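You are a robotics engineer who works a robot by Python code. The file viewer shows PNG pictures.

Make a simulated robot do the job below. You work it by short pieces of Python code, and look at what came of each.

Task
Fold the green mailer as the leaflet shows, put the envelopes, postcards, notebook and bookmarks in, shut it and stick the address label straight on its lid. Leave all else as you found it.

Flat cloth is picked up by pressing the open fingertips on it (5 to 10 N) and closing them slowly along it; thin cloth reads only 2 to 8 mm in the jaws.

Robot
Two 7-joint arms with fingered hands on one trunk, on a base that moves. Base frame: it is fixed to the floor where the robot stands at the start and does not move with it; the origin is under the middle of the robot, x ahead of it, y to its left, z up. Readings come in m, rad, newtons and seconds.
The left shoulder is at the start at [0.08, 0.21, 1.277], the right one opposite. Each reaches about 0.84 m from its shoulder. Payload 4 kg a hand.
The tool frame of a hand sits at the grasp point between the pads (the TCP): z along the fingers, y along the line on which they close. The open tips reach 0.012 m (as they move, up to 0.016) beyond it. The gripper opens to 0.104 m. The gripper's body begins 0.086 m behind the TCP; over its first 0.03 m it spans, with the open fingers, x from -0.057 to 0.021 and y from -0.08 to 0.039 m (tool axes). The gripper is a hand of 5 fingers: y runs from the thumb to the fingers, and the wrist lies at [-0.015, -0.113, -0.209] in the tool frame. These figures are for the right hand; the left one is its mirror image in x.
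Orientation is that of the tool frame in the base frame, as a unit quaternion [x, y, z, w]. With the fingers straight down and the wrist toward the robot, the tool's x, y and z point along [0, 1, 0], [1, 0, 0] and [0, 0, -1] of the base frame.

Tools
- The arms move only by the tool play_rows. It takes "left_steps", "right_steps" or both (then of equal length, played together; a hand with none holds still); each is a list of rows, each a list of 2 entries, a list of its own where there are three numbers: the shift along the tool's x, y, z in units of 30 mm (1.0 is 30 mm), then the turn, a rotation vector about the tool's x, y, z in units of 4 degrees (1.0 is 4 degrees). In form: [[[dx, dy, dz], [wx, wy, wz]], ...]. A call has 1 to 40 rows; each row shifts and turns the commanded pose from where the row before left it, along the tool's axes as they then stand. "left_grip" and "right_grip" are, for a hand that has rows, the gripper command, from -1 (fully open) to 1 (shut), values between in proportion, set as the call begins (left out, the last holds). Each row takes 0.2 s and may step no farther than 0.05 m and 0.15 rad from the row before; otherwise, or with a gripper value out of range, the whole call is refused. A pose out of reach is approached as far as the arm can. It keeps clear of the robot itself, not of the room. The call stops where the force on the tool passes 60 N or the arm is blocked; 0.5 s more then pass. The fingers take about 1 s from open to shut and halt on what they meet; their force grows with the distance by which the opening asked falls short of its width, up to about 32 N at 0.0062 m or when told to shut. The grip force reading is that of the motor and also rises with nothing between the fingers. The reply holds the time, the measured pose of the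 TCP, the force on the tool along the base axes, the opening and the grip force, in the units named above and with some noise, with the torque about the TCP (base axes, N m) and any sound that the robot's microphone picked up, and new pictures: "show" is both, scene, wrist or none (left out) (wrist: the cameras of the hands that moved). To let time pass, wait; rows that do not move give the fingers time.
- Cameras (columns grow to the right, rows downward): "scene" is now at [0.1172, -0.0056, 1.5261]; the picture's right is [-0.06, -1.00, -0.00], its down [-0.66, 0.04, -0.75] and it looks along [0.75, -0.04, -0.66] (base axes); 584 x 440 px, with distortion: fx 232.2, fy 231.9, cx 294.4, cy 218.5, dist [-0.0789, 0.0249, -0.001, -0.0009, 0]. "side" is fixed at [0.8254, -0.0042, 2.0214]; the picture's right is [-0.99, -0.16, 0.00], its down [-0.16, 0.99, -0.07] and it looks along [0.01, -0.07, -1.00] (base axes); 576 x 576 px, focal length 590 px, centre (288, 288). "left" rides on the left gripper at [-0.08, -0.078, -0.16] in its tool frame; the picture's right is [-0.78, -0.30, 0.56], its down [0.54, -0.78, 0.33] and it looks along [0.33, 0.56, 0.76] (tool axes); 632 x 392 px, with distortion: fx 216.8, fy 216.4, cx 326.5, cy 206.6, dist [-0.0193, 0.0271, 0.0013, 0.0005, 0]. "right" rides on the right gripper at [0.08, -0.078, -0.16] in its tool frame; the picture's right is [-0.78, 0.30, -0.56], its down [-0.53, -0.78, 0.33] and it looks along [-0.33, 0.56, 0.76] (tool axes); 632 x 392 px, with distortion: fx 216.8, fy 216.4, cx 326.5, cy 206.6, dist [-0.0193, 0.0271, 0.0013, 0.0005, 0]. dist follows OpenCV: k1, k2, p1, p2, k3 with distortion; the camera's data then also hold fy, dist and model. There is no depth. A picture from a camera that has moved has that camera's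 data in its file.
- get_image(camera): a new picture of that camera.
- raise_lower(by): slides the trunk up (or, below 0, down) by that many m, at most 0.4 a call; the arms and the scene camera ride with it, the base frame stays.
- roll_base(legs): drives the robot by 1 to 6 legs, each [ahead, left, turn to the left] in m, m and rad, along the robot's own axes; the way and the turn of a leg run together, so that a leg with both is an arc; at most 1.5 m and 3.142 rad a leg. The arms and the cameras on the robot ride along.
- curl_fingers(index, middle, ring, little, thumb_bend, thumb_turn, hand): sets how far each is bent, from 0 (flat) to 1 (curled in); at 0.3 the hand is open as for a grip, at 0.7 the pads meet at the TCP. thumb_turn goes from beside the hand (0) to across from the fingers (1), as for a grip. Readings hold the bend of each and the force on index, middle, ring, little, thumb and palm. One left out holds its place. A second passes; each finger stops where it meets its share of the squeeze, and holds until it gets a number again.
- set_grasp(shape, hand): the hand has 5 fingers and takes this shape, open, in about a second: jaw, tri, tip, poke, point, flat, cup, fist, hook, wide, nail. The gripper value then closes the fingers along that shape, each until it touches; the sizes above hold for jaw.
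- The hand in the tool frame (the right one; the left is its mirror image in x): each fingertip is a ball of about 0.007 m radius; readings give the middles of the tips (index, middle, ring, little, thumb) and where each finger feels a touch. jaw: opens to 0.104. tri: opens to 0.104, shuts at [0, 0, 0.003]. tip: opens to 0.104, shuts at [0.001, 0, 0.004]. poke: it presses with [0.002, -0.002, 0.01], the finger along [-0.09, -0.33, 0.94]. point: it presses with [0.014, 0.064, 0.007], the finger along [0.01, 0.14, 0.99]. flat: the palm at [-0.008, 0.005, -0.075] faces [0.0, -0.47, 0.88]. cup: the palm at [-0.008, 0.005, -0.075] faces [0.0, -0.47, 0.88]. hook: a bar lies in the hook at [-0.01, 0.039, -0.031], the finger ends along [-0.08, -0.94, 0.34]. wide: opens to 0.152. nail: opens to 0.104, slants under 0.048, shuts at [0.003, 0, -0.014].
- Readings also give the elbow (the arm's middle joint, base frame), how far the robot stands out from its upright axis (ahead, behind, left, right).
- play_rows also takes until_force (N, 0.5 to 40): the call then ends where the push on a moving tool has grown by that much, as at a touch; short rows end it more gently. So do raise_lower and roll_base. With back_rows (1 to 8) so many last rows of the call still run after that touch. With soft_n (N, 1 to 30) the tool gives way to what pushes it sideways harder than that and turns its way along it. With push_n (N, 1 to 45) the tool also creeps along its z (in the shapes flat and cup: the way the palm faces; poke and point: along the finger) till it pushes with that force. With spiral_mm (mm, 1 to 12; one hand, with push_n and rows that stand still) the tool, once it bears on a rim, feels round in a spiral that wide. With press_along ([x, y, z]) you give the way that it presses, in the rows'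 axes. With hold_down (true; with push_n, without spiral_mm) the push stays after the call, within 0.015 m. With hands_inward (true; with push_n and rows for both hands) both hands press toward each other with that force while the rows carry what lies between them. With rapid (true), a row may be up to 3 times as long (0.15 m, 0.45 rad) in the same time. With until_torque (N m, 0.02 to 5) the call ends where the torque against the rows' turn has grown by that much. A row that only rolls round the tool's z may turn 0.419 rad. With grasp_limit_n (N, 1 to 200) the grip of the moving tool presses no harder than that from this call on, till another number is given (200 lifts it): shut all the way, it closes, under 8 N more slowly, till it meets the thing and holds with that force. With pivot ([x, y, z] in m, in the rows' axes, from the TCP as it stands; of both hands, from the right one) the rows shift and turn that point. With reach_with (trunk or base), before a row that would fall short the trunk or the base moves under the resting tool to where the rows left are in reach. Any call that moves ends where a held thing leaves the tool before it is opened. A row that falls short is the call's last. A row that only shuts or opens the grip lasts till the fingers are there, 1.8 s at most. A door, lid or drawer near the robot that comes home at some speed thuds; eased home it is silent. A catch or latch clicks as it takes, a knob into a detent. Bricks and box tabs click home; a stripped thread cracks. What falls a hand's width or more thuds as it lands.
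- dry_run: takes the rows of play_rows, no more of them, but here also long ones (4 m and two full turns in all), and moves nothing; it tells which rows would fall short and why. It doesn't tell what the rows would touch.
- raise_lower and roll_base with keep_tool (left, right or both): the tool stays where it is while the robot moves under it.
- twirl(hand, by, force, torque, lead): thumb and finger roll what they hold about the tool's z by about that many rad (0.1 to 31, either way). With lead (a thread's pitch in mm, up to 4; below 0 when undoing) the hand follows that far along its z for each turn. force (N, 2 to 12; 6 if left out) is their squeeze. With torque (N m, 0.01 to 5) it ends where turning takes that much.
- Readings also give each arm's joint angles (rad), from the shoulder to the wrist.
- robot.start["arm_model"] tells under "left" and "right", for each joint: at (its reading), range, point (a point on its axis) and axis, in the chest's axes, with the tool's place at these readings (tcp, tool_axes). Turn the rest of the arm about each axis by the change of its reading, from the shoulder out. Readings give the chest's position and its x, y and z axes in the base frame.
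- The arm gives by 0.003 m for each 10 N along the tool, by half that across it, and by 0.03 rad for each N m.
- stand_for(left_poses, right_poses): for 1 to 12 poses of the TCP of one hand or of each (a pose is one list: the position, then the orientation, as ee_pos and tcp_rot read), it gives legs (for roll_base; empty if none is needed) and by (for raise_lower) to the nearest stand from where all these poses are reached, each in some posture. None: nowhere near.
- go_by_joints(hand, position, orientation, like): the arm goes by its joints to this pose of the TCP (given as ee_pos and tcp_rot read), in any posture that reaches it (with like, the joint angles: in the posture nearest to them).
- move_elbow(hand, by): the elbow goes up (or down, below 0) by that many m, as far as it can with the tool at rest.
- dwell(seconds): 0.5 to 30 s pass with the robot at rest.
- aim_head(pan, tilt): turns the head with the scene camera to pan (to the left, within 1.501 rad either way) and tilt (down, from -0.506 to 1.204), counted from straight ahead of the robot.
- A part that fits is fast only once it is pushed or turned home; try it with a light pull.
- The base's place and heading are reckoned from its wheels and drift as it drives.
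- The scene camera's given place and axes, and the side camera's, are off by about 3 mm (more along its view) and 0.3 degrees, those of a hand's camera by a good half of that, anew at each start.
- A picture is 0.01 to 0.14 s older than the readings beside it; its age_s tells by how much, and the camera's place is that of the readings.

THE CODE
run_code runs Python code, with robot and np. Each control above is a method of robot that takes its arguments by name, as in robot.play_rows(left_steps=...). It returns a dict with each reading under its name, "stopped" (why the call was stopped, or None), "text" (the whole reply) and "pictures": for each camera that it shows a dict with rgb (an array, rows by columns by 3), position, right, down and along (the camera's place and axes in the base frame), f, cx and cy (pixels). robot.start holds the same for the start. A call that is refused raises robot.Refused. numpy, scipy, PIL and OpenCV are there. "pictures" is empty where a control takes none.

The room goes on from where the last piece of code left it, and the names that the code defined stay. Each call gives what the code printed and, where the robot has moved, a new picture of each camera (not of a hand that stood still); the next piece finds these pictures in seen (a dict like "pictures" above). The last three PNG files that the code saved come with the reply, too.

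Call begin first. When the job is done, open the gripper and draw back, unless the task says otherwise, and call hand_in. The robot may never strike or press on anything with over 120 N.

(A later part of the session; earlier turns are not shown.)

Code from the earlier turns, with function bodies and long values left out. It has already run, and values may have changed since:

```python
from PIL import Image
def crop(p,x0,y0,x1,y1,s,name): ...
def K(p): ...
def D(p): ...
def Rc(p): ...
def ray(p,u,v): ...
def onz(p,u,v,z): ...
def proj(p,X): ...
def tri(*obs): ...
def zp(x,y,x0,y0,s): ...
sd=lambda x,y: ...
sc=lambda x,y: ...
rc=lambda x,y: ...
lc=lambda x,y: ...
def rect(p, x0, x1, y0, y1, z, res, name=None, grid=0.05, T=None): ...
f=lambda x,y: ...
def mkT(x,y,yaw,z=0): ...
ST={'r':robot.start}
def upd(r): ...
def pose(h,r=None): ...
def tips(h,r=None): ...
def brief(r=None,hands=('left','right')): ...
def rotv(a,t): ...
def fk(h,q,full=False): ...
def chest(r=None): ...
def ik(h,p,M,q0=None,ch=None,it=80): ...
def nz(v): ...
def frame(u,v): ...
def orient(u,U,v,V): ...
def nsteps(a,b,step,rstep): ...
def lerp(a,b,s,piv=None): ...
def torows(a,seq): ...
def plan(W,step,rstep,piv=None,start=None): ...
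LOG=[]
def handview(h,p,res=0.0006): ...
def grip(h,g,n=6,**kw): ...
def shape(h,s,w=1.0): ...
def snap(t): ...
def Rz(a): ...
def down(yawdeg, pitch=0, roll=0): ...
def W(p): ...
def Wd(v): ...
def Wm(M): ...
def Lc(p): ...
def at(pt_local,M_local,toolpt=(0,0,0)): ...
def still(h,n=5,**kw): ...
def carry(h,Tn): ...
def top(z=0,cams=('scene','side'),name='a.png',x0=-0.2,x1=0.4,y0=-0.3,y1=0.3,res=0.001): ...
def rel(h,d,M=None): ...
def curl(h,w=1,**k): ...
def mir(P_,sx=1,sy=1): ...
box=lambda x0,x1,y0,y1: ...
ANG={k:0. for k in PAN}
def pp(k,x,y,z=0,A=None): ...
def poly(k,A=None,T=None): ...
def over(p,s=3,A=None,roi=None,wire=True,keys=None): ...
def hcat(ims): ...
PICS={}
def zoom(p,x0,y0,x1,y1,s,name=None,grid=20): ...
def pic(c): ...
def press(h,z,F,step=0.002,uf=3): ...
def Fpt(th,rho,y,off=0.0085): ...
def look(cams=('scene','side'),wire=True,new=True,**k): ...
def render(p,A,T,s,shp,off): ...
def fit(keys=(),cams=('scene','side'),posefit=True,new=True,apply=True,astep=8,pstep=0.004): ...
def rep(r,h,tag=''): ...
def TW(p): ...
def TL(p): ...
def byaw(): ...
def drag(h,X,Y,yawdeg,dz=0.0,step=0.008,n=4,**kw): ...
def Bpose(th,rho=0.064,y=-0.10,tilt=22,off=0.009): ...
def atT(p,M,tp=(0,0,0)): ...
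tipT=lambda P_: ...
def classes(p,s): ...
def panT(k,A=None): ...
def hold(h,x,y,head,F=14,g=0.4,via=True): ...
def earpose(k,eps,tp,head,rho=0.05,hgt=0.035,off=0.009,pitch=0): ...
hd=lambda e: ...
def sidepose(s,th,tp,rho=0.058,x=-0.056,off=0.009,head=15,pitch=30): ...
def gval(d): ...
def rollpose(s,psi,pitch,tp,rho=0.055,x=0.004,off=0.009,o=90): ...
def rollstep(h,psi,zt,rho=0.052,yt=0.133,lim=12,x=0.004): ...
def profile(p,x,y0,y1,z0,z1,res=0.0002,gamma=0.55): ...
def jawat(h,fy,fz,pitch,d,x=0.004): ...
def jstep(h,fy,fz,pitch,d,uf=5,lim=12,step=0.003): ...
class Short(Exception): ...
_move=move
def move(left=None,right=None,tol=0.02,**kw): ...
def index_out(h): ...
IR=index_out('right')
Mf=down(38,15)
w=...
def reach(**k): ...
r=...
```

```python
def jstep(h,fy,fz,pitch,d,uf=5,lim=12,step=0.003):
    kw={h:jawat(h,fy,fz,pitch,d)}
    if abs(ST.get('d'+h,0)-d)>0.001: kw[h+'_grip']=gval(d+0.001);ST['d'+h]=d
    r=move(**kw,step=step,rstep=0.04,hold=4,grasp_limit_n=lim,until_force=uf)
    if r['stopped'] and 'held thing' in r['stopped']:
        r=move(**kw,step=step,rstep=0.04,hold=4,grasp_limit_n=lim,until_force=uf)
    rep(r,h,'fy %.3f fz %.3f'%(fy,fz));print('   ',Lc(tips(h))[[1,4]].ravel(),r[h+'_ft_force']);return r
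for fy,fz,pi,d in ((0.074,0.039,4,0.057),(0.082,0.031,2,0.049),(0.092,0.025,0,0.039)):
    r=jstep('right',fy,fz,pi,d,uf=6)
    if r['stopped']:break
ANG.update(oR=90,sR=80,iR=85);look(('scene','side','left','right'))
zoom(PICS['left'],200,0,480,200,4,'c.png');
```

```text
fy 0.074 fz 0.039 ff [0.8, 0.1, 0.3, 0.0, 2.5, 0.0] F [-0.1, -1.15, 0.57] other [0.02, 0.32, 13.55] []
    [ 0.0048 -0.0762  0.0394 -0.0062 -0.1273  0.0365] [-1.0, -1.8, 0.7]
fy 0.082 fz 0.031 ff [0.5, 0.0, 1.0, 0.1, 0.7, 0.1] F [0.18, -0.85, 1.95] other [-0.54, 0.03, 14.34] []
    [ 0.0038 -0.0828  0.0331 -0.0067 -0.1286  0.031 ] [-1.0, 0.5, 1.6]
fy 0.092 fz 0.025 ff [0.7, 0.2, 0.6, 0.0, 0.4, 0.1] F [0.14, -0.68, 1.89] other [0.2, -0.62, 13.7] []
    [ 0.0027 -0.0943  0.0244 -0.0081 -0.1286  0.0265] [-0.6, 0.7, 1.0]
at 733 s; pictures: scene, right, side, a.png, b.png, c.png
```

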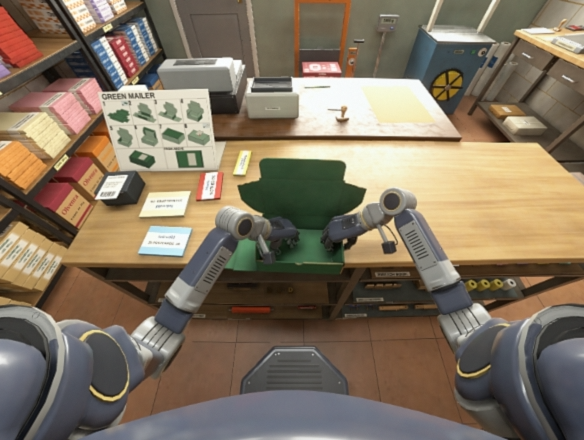

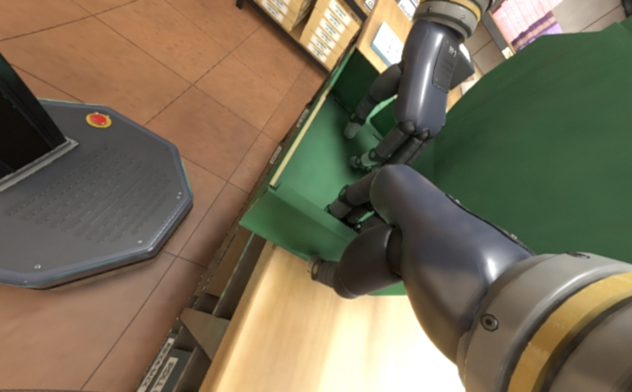

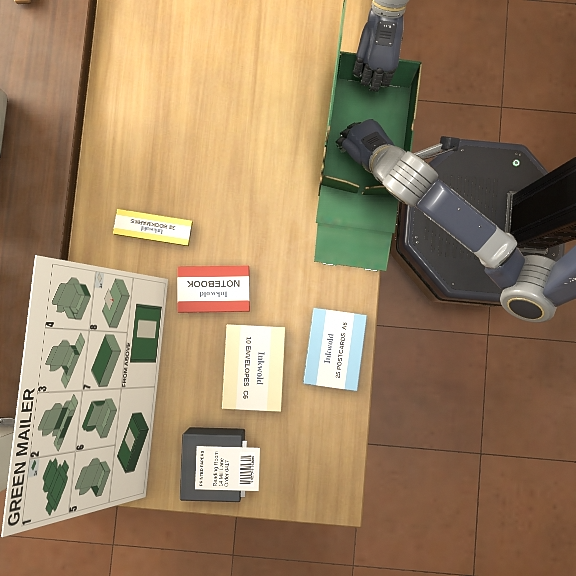

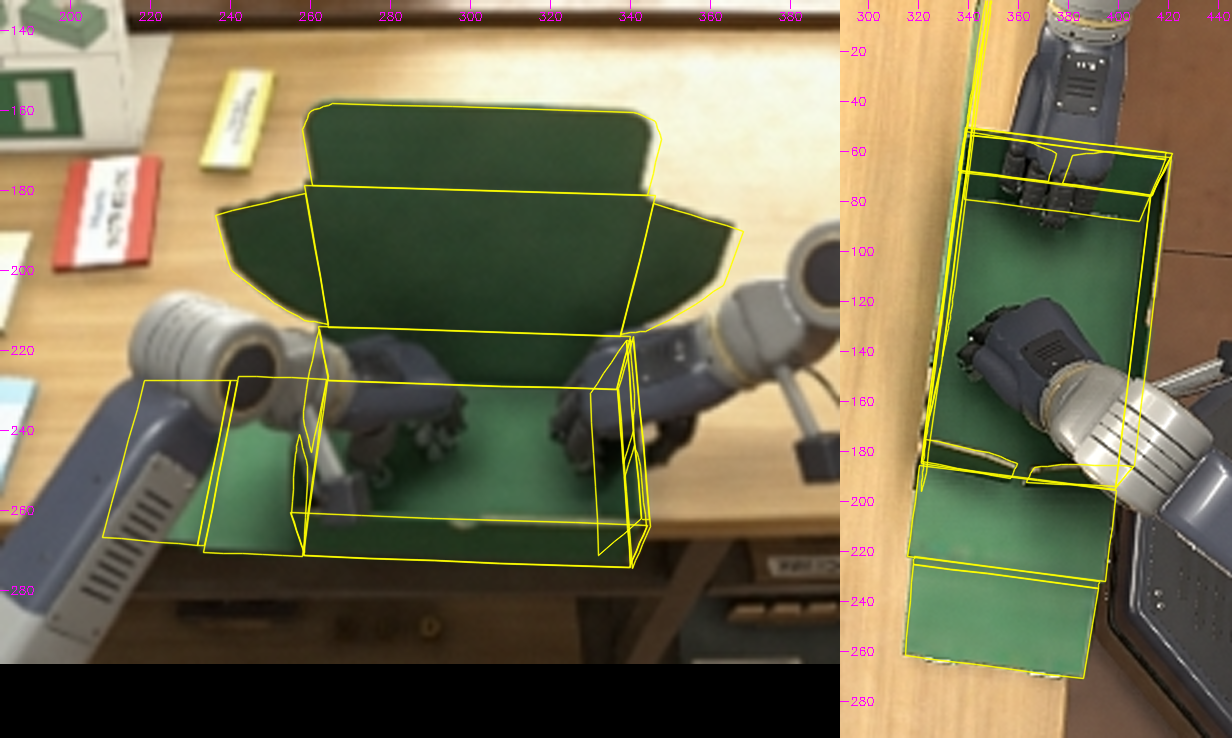

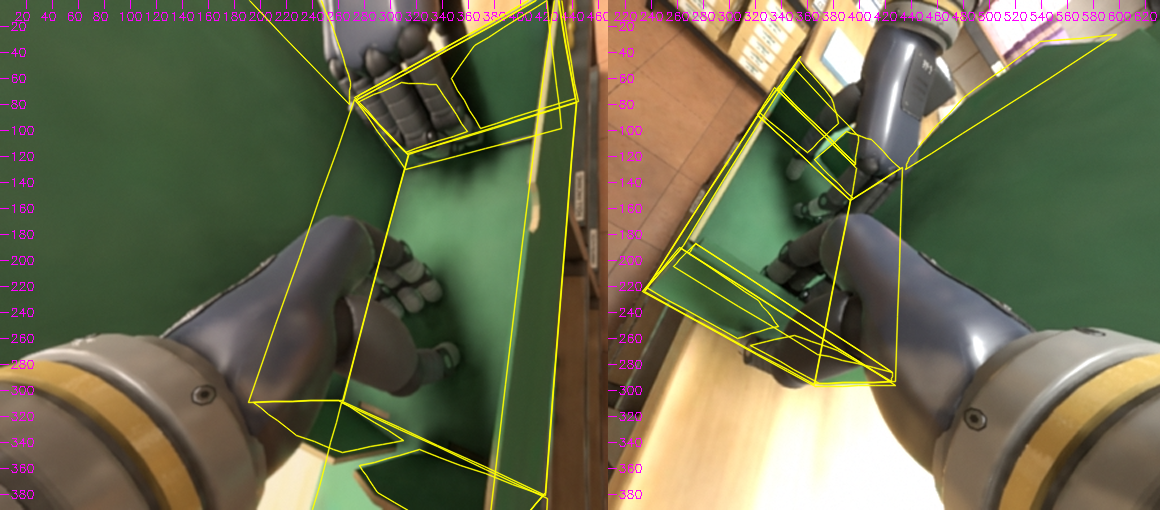

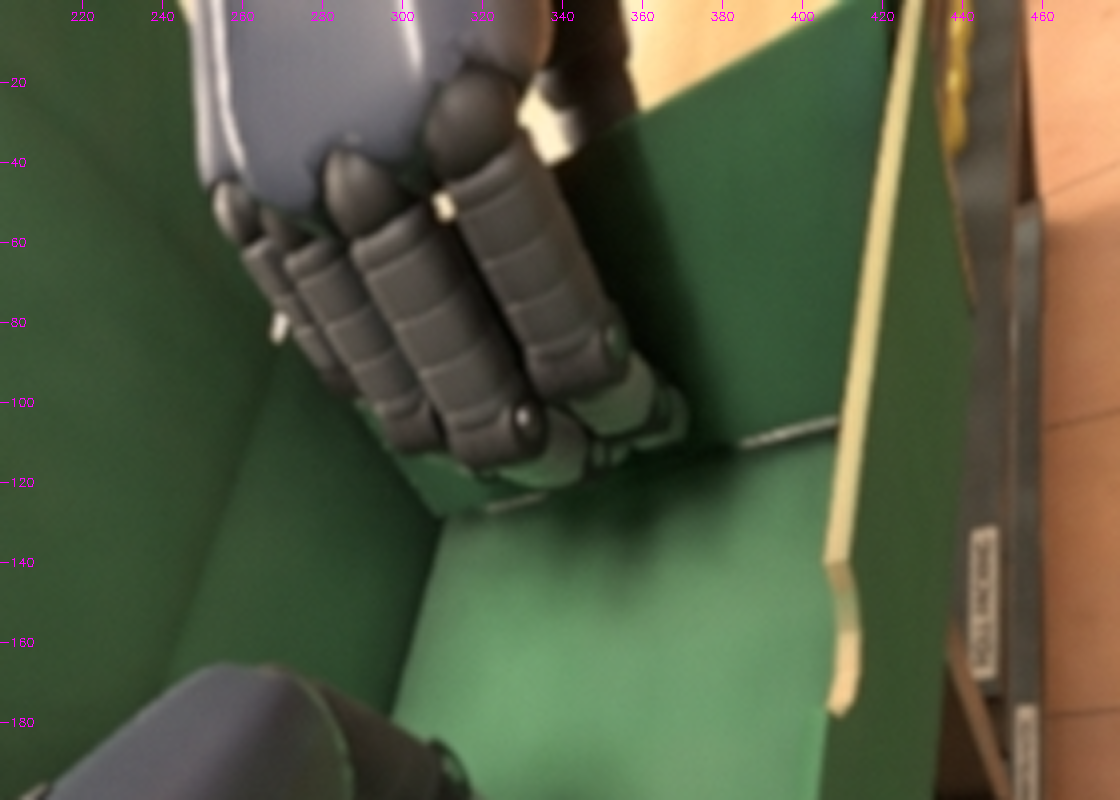

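```python
r=jstep('right',0.101,0.021,0,0.030,uf=8)
r=jstep('right',0.107,0.020,0,0.023,uf=10,lim=15)
r=grip('right',1,8,grasp_limit_n=20);brief(hands=['right']);print(Lc(tips('right')))
for r_ in LOG[-2:]: print([l for l in r_['text'].split('\n') if l.split(':')[0] not in robot.start])
ANG.update(oR=90,sR=90,iR=90);look(('scene','side','left','right'))
zoom(PICS['left'],200,0,480,200,4,'c.png');
```

```text
fy 0.101 fz 0.021 ff [4.3, 1.5, 0.0, 0.0, 7.8, 0.1] F [-0.77, -2.18, 2.35] other [-0.27, 0.06, 13.03] []
    [ 0.0052 -0.102   0.0207 -0.0059 -0.1257  0.0227] [-1.3, -2.4, 1.0]
fy 0.107 fz 0.020 ff [6.2, 2.2, 0.2, 0.5, 9.4, 0.0] F [0.69, -0.42, 2.58] other [-0.78, 0.27, 13.59] []
    [ 0.0052 -0.1067  0.022  -0.0062 -0.1272  0.0232] [1.9, 0.0, 2.3]
t 738.0 stopped: None base [0.2788, -0.4307, 0.066] chest z 1.2786
  right pos [0.7252, -0.5429, 0.886] F [1.6, -0.8, 3.4] ff [8.2, 3.6, 1.5, 1.9, 15.9, 0.0] w 0.0116 q [0.874, 0.613, -1.15, 1.492, 1.166, -1.515, -1.196]
  >> left_mean force: [-0.23, 0.72, 14.41]
  >> left_still pressing with: 14
  >> left_touch: [[-0.0102, 0.0248, 0.0117], -, -, -, [-0.0043, -0.0263, 0.0115]]
  >> right_mean force: [1.37, -0.6, 2.47]
  >> right_touch: [[0.0072, 0.0058, 0.0037], [-0.0113, 0.0058, 0.0023], [-0.0275, 0.006, -0.0006], [-0.043, 0.0061, -0.012], [0.0003, -0.0027, 0.0015]]
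  >> right joints allow a turn about the tool's z of: [3.142, -2.443]
[[-0.0125 -0.1066  0.0207]
 [ 0.0039 -0.1073  0.0219]
 [ 0.0217 -0.1066  0.0235]
 [ 0.0363 -0.1077  0.0366]
 [-0.0062 -0.1273  0.0232]]
['left_mean force: [-0.27, 0.06, 13.03]', 'left_still pressing with: 14', 'left_touch: [[-0.0093, 0.0231, 0.0122], [0.0074, 0.0215, 0.012], -, -, [-0.0045, -0.0269, 0.0121]]', 'right_mean force: [-0.77, -2.18, 2.35]', 'right_touch: [[0.0057, 0.0074, 0.0024], [-0.0112, 0.0075, 0.0025], -, -, [0.0003, -0.0036, 0.0014]]', "right joints allow a turn about the tool's z of: [3.142, -2.443]"]
['left_mean force: [-0.78, 0.27, 13.59]', 'left_still pressing with: 14', 'left_touch: [[-0.0101, 0.0232, 0.0125], -, -, -, [-0.0044, -0.0267, 0.0119]]', 'right_mean force: [0.69, -0.42, 2.58]', 'right_touch: [[0.006, 0.0075, 0.0034], [-0.0108, 0.0075, 0.0027], -, [-0.0432, 0.0059, -0.012], [0.0001, -0.0027, 0.0015]]', "right joints allow a turn about the tool's z of: [3.142, -2.443]"]
at 738 s; pictures: scene, right, side, a.png, b.png, c.png
```

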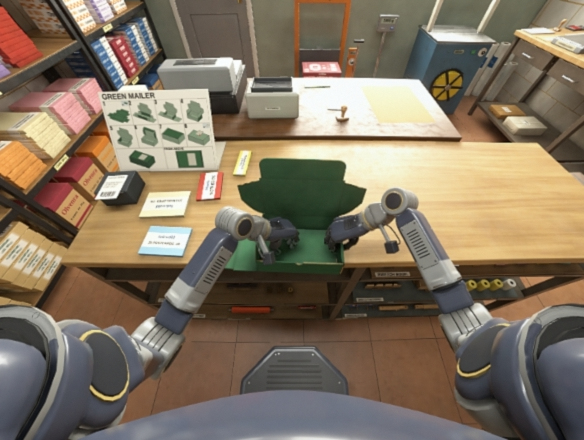

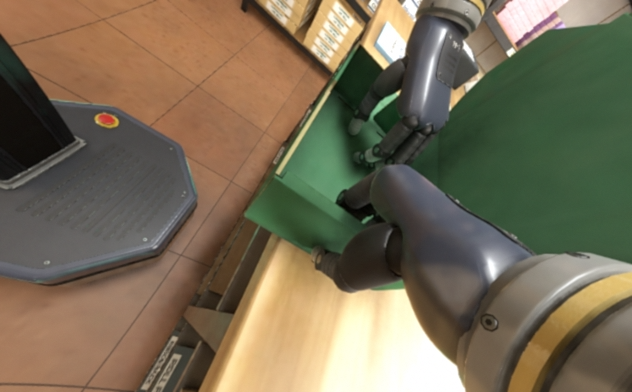

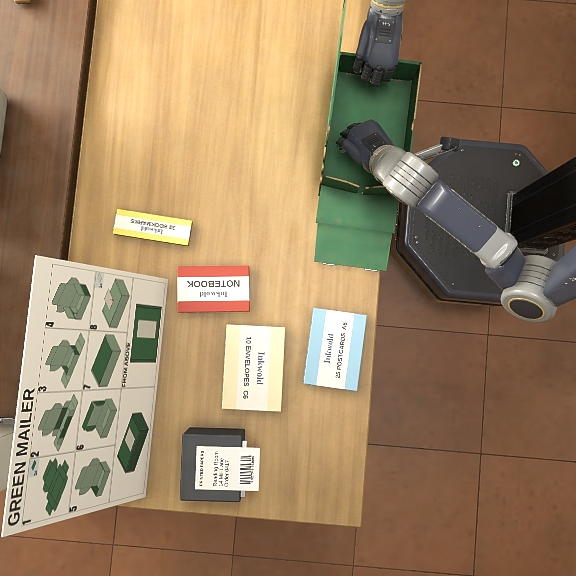

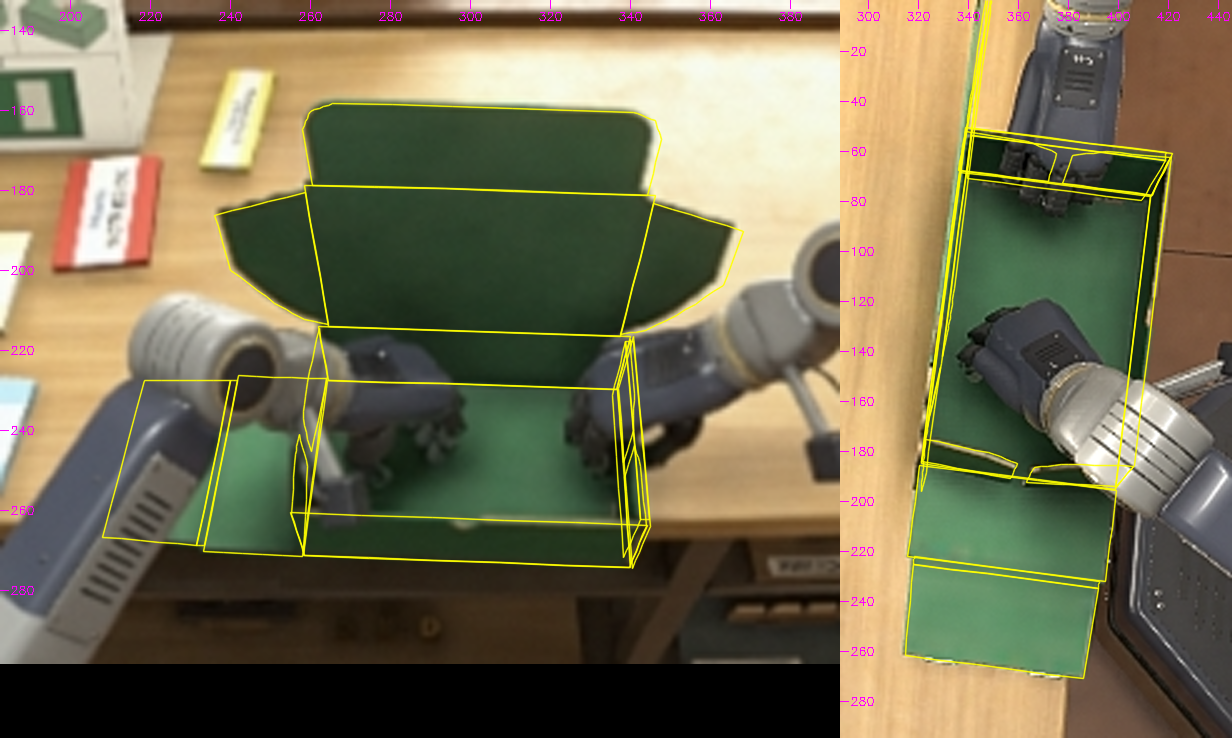

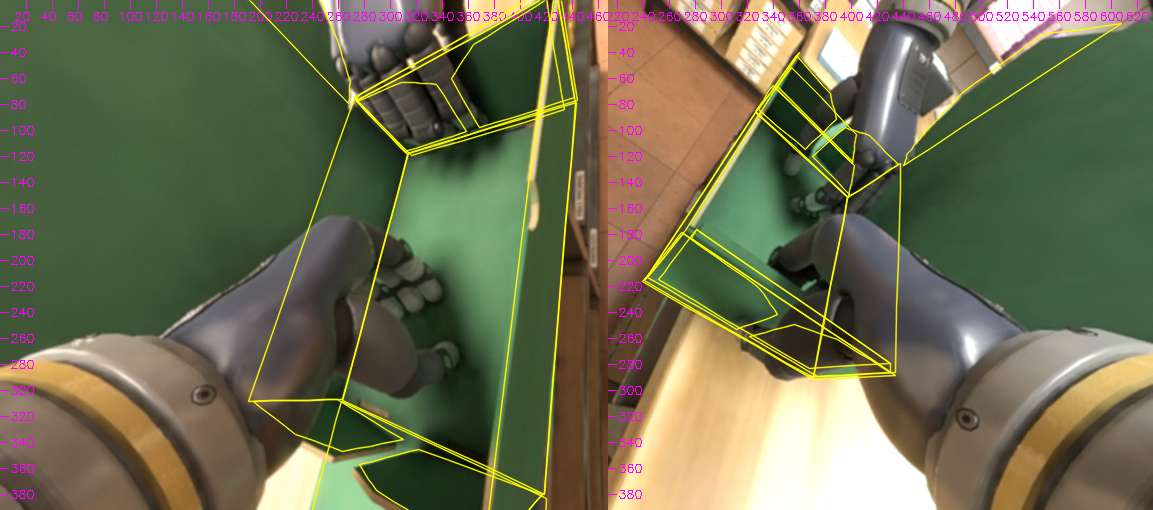

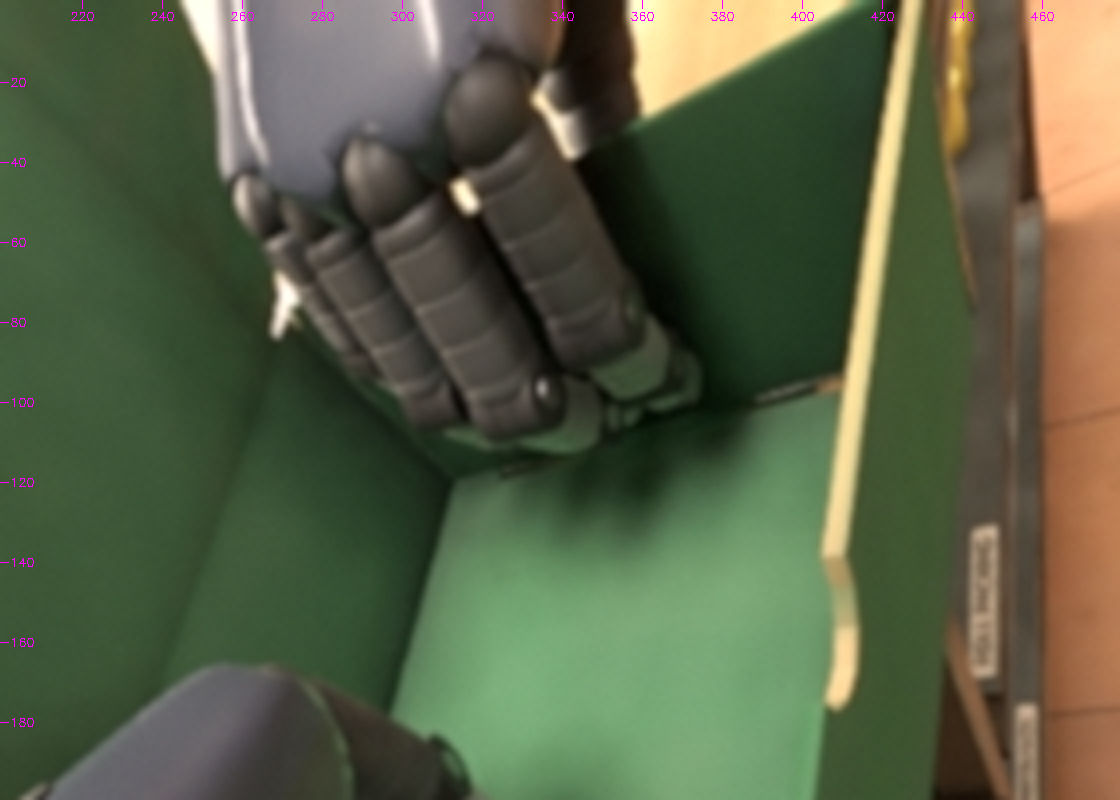

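```python
keys=set()
for r_ in LOG: keys|=set(r_.keys())
print(keys-set(robot.start.keys()))
for i,r_ in enumerate(LOG):
    if any(w_ in r_['text'].lower() for w_ in ('click','sound','heard','thud','micro')): print(i,len(LOG),r_['text'][-300:])
_upd=upd
def upd(r):
    ST['r']=r
    for l in r['text'].split('\n'):
        if any(w_ in l.lower() for w_ in ('click','sound','heard','thud','micro','crack')): print('   SOUND',l)
    return r
r=grip('right',gval(0.045),8);rep(r,'right');print(Lc(tips('right'))[[1,4]].ravel())
p=pic('left');zoom(p,200,0,480,200,4,'c.png');look(('scene','side'))
```

```text
{'right hand out of reach, approached as far as the arm can', 'right_touch', 'stopped in row 5 (right hand)', 'left_touch', 'right_still pressing with', 'right_mean force', 'stopped in row 8 (left hand)', 'left_still pressing with', 'stopped in row 7 (right hand)', 'stopped in row 8 (right hand)', 'stopped in row 4 (right hand)', "left joints allow a turn about the tool's z of", 'stopped in row 7 (left hand)', "right joints allow a turn about the tool's z of", 'left_mean force', 'stopped in row 9 (left hand)', 'stopped in row 15 (left hand)'}
 ff [1.0, 0.2, 0.0, 0.1, 0.1, 0.0] F [-0.06, 0.92, 0.87] other [0.4, -0.29, 14.15] []
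[ 0.0036 -0.0957  0.0193 -0.0074 -0.1394  0.0205]
at 741 s; pictures: scene, right, side, c.png, a.png
```

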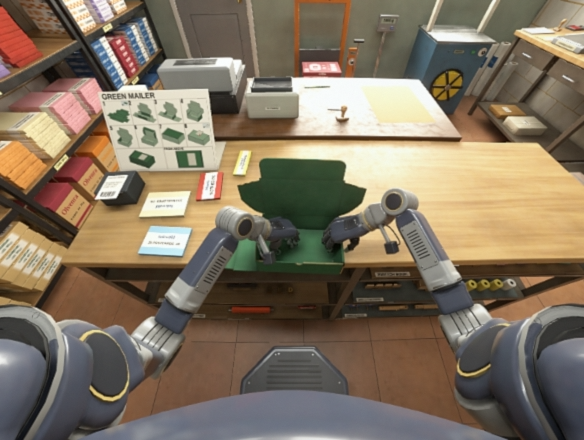

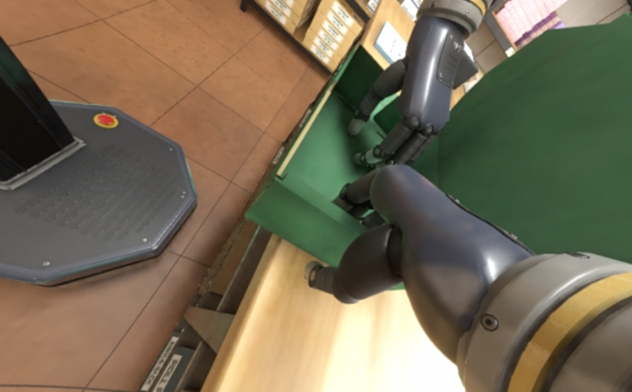

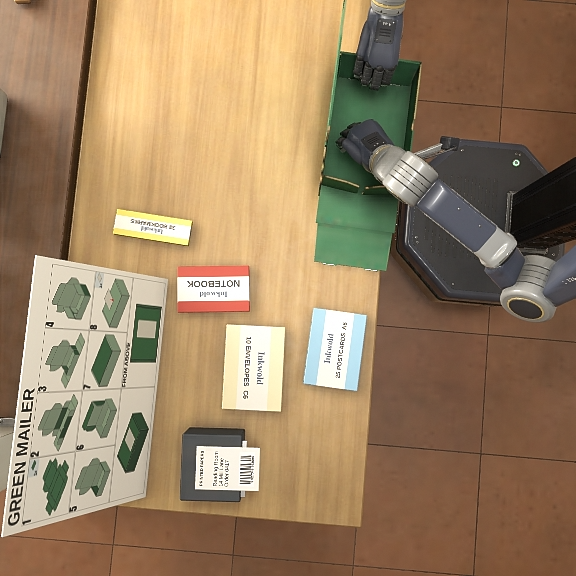

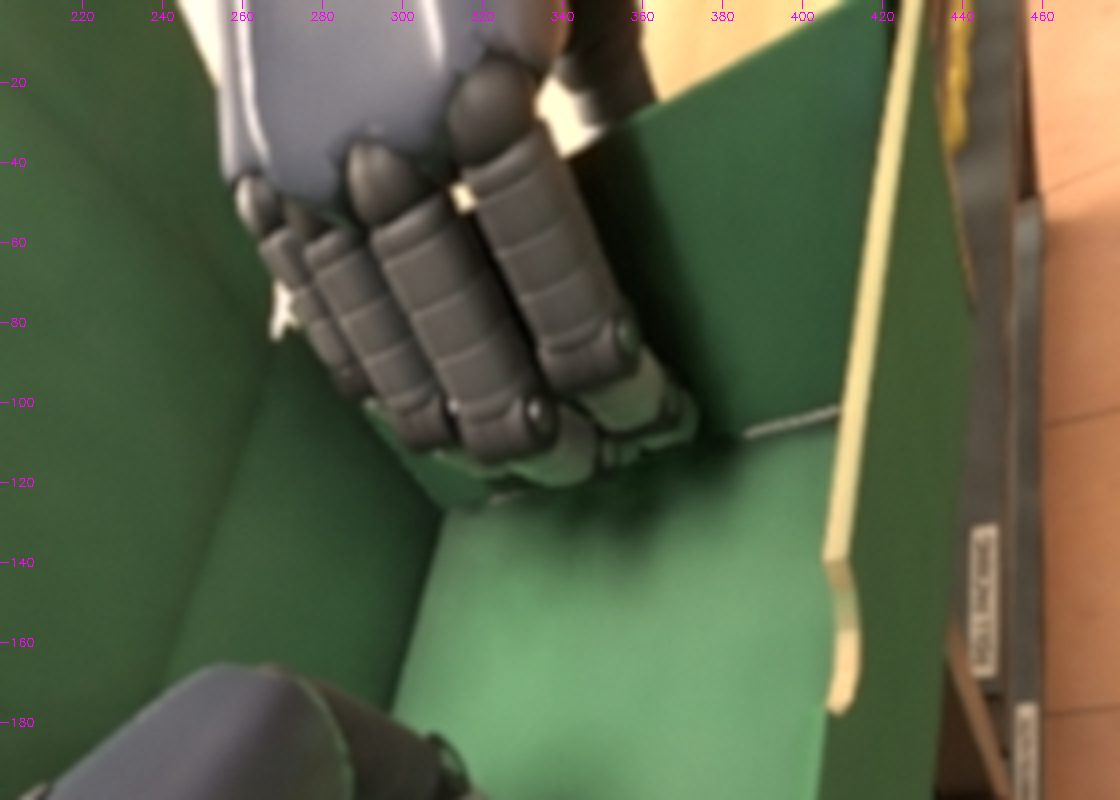

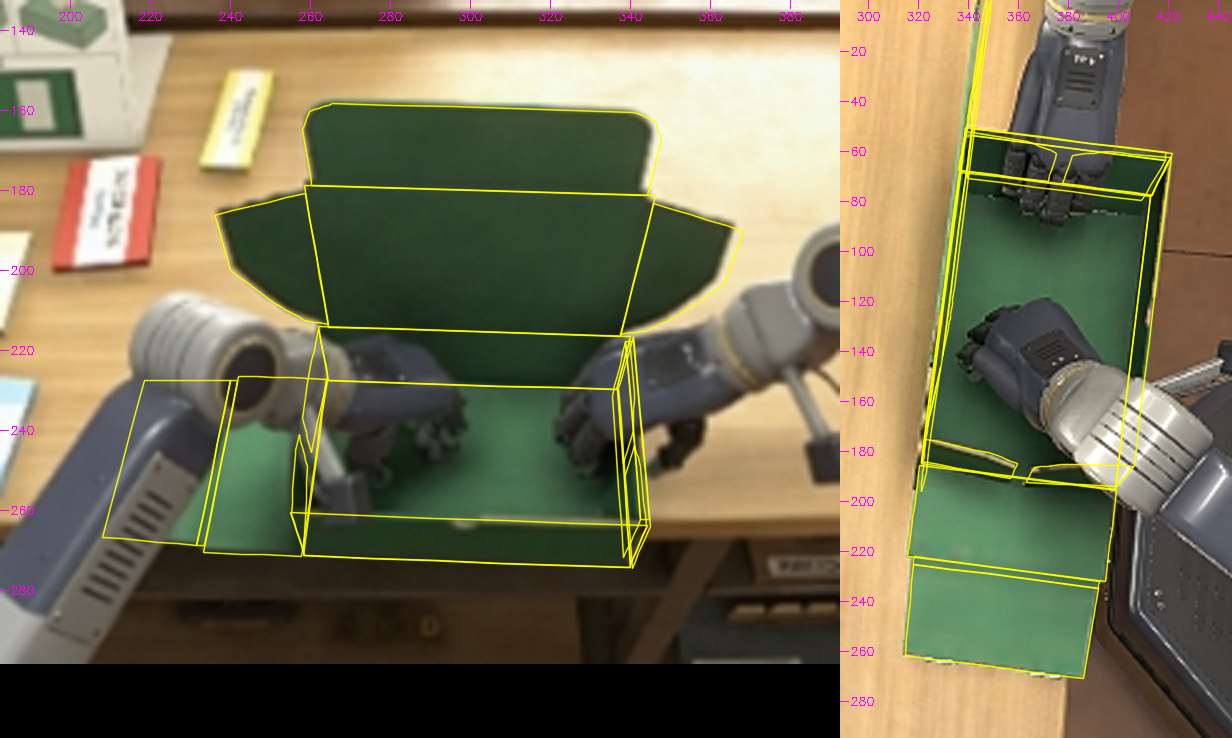

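```python
move(right=at([-0.007,-0.1185,0.028],down(90)),step=0.003)
r=grip('right',1,8,grasp_limit_n=25);rep(r,'right');print(Lc(tips('right'))[[1,4]].ravel(),r['right_width'])
p1=pic('left')
for F in (6,12):
    r=still('right',8,push_n=F);rep(r,'right',F);print(Lc(tips('right'))[[1,4]].ravel(),r['right_width'])
p2=pic('left')
Image.fromarray(np.vstack([zoom(p1,260,10,460,130,5),zoom(p2,260,10,460,130,5)])).save('c.png')
```

```text
ff [6.8, 4.3, 2.3, 0.1, 19.3, 0.1] F [-0.02, -1.87, 0.27] other [-0.16, 0.3, 14.47] []
[ 0.0035 -0.1064  0.0264 -0.0085 -0.1252  0.0271] 0.0143
6 ff [7.7, 4.0, 3.4, 0.0, 19.8, 0.0] F [-0.31, -6.03, 5.4] other [0.55, 0.67, 14.06] []
[ 0.0044 -0.1075  0.0252 -0.0062 -0.1264  0.0264] 0.0142
12 ff [8.0, 4.1, 3.4, 0.1, 21.8, 0.1] F [-2.02, -6.13, 11.26] other [0.12, 1.52, 13.72] []
[ 0.0043 -0.1072  0.0247 -0.0062 -0.1261  0.0259] 0.0143
at 749 s; pictures: scene, right, side, c.png
```

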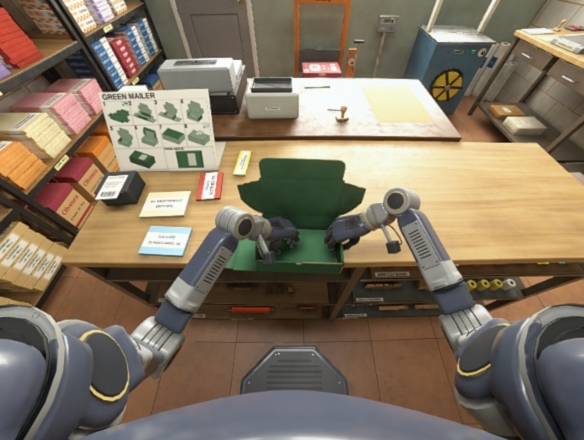

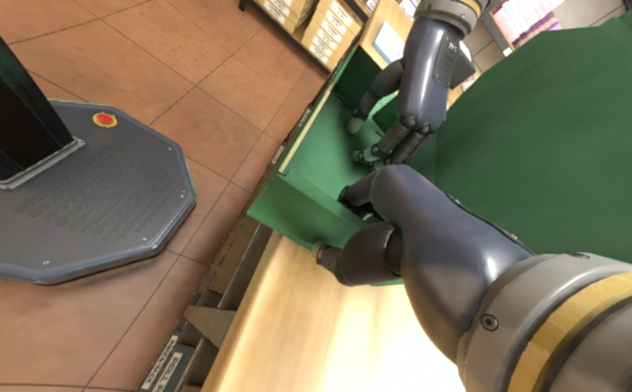

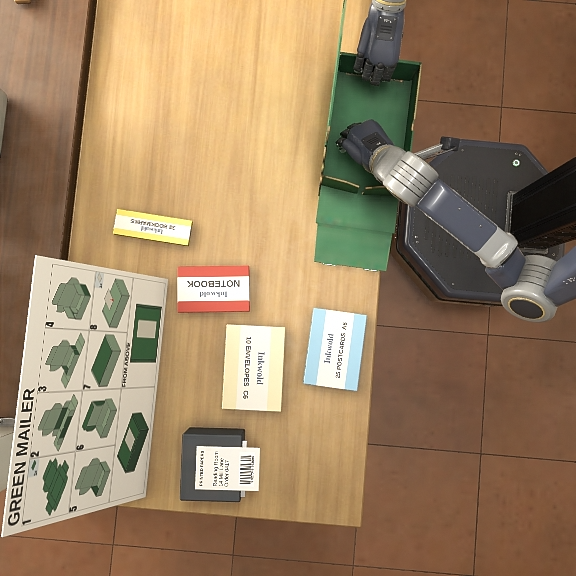

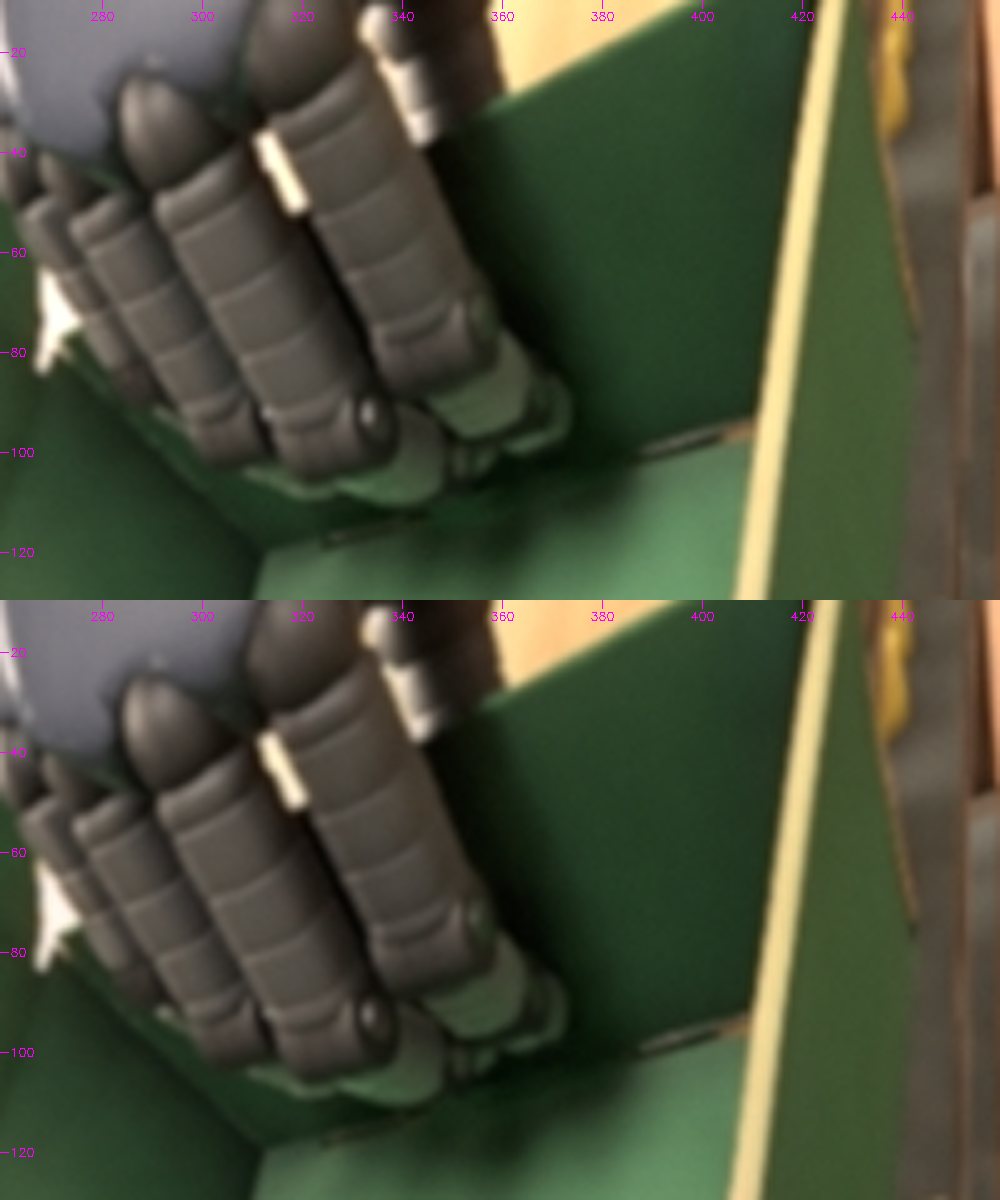

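```python
r=grip('right',gval(0.07),6)
move(right=at([-0.005,-0.112,0.05],down(90)),step=0.006)
move(right=at([-0.005,-0.112,0.12],down(90,5)),step=0.012)
r=shape('right','tri',1.5);r=grip('right',gval(0.07),6);print(r['right_fingertips'])
ANG.update(oR=88,sR=60,iR=85);look(('scene','side','left','right'))
zoom(PICS['left'],200,0,480,200,4,'c.png');
```

```text
err right [-0.0003  0.0046 -0.0055] 0.009
[[0.0084, 0.0343, 0.0046], [-0.0092, 0.034, 0.0037], [-0.026, -0.008, -0.0551], [-0.0368, -0.0078, -0.0613], [0.0005, -0.0349, 0.0029]]
at 761 s; pictures: scene, right, side, a.png, b.png, c.png
```

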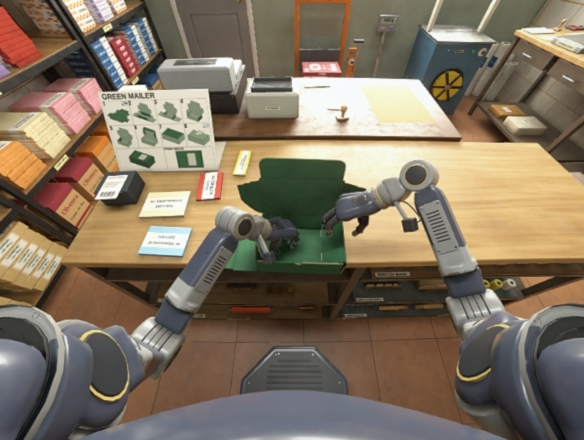

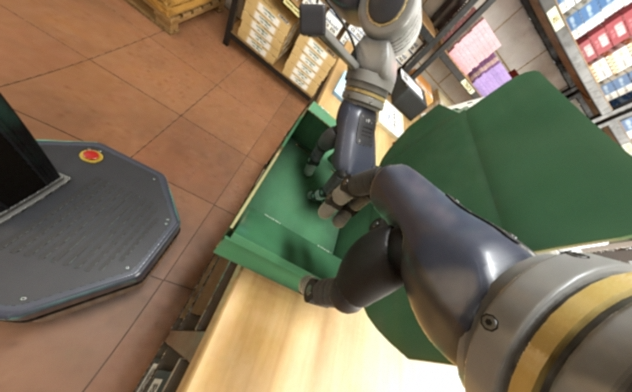

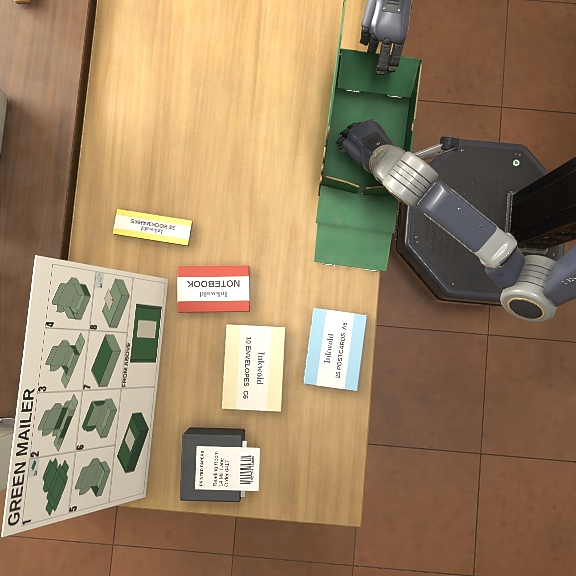

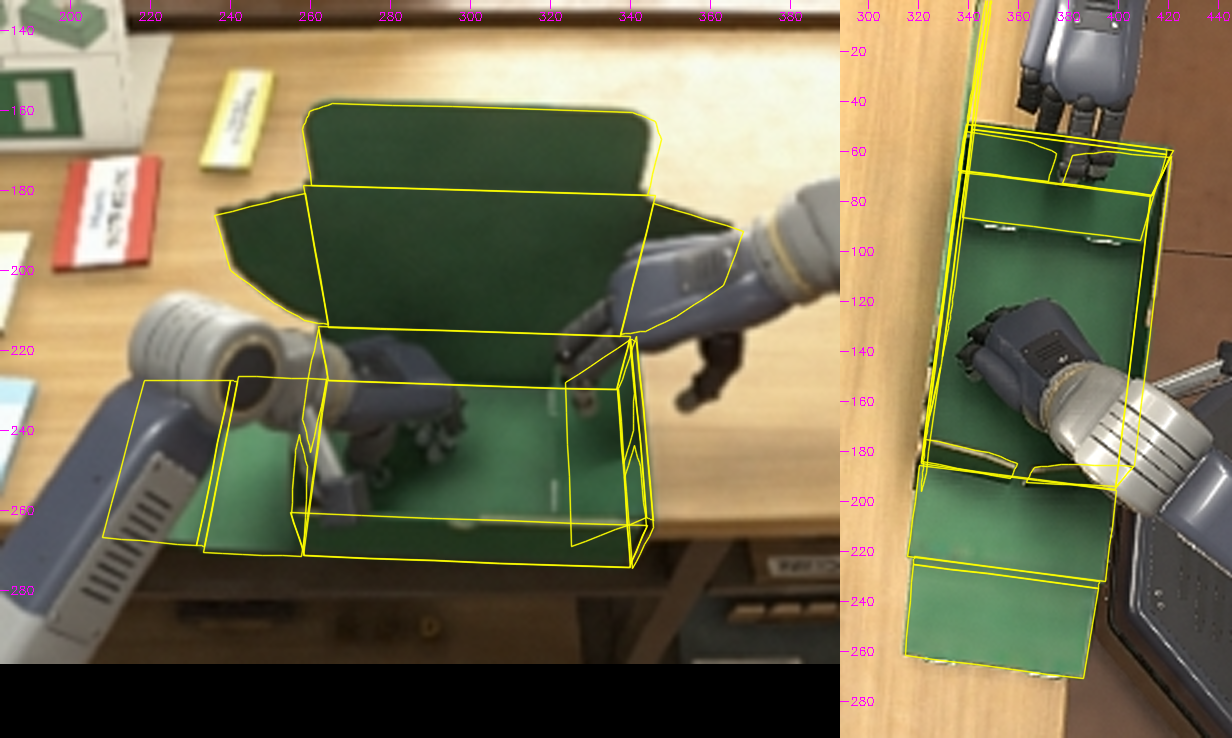

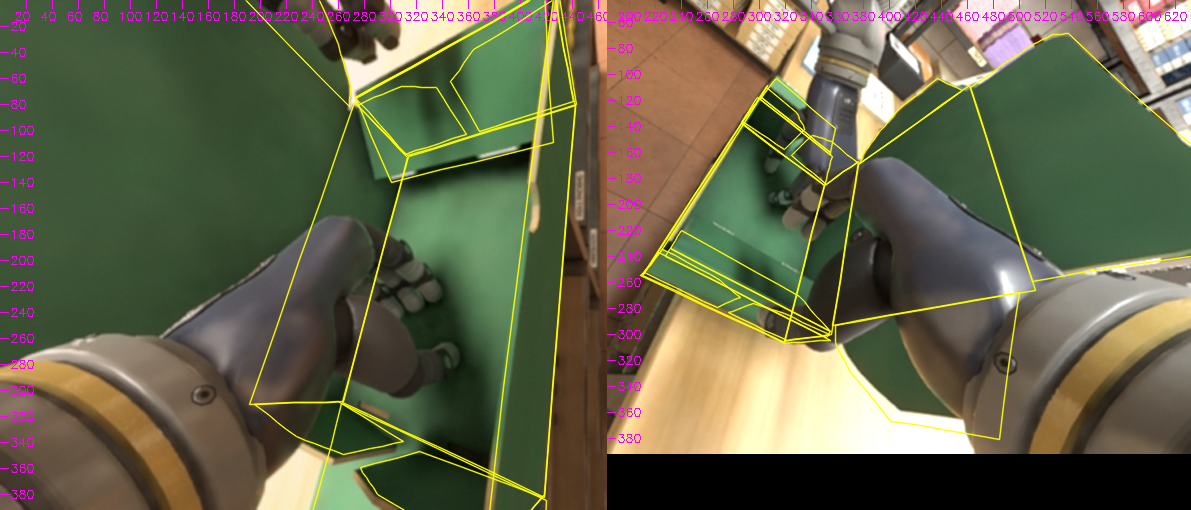

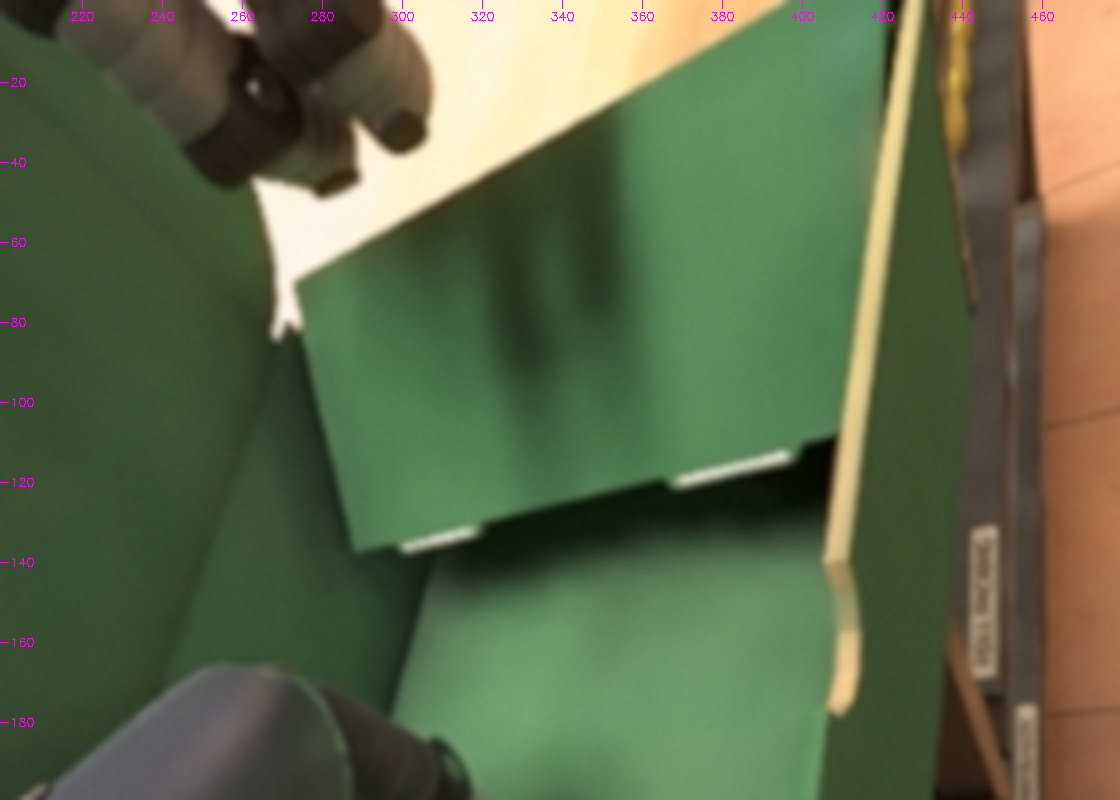

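```python
move(right=at([-0.008,-0.113,0.075],down(90)),step=0.012)
move(right=at([-0.008,-0.115,0.056],down(90)),step=0.004,until_force=3);brief(hands=['right']);print(Lc(pose('right')[0]))
r=move(right=at([-0.008,-0.1185,0.054],down(90)),step=0.002,hold=10,right_grip=1,grasp_limit_n=6);brief(hands=['right']);print(Lc(pose('right')[0]),Lc(tips('right')))
p1=pic('left');zoom(p1,240,0,460,150,5,'c.png');
```

```text
t 763.7 stopped: None base [0.2788, -0.4307, 0.066] chest z 1.2801
  right pos [0.7226, -0.5399, 0.9185] F [-0.1, -0.1, 0.7] ff [0.4, 0.7, 0.1, 0.0, 0.1, 0.0] w 0.0537 q [0.862, 0.637, -1.108, 1.569, 1.183, -1.571, -1.121]
  >> left_still pressing with: 14
  >> left_touch: [[-0.009, 0.0228, 0.0118], -, -, -, [-0.0027, -0.0266, 0.0122]]
  >> right_touch: [[0.0083, 0.03, 0.0079], [-0.0065, 0.0333, 0.0112], -, -, -]
  >> right joints allow a turn about the tool's z of: [2.443, -2.443]
[-0.0089 -0.1154  0.0565]
t 766.8 stopped: None base [0.2788, -0.4307, 0.066] chest z 1.28
  right pos [0.725, -0.5428, 0.9171] F [-0.1, 2.3, 0.5] ff [1.4, 0.8, 0.1, 0.0, 0.0, 0.0] w 0.0316 q [0.859, 0.644, -1.105, 1.557, 1.187, -1.574, -1.124]
  >> left_mean force: [-0.2, 0.4, 14.19]
  >> left_still pressing with: 14
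  >> left_touch: [[-0.0098, 0.0242, 0.0111], -, -, -, [-0.0042, -0.0274, 0.0122]]
  >> right_mean force: [-0.19, 1.61, 0.59]
  >> right_touch: [[0.0087, 0.0221, 0.0066], [-0.0092, 0.0218, 0.007], -, -, -]
  >> right joints allow a turn about the tool's z of: [2.443, -2.443]
[-0.0066 -0.1183  0.0551] [[-0.0157 -0.0906  0.0506]
 [ 0.0024 -0.0916  0.052 ]
 [ 0.0189 -0.1249  0.1181]
 [ 0.0295 -0.1243  0.1235]
 [-0.008  -0.131   0.053 ]]
at 767 s; pictures: scene, right, side, c.png
```

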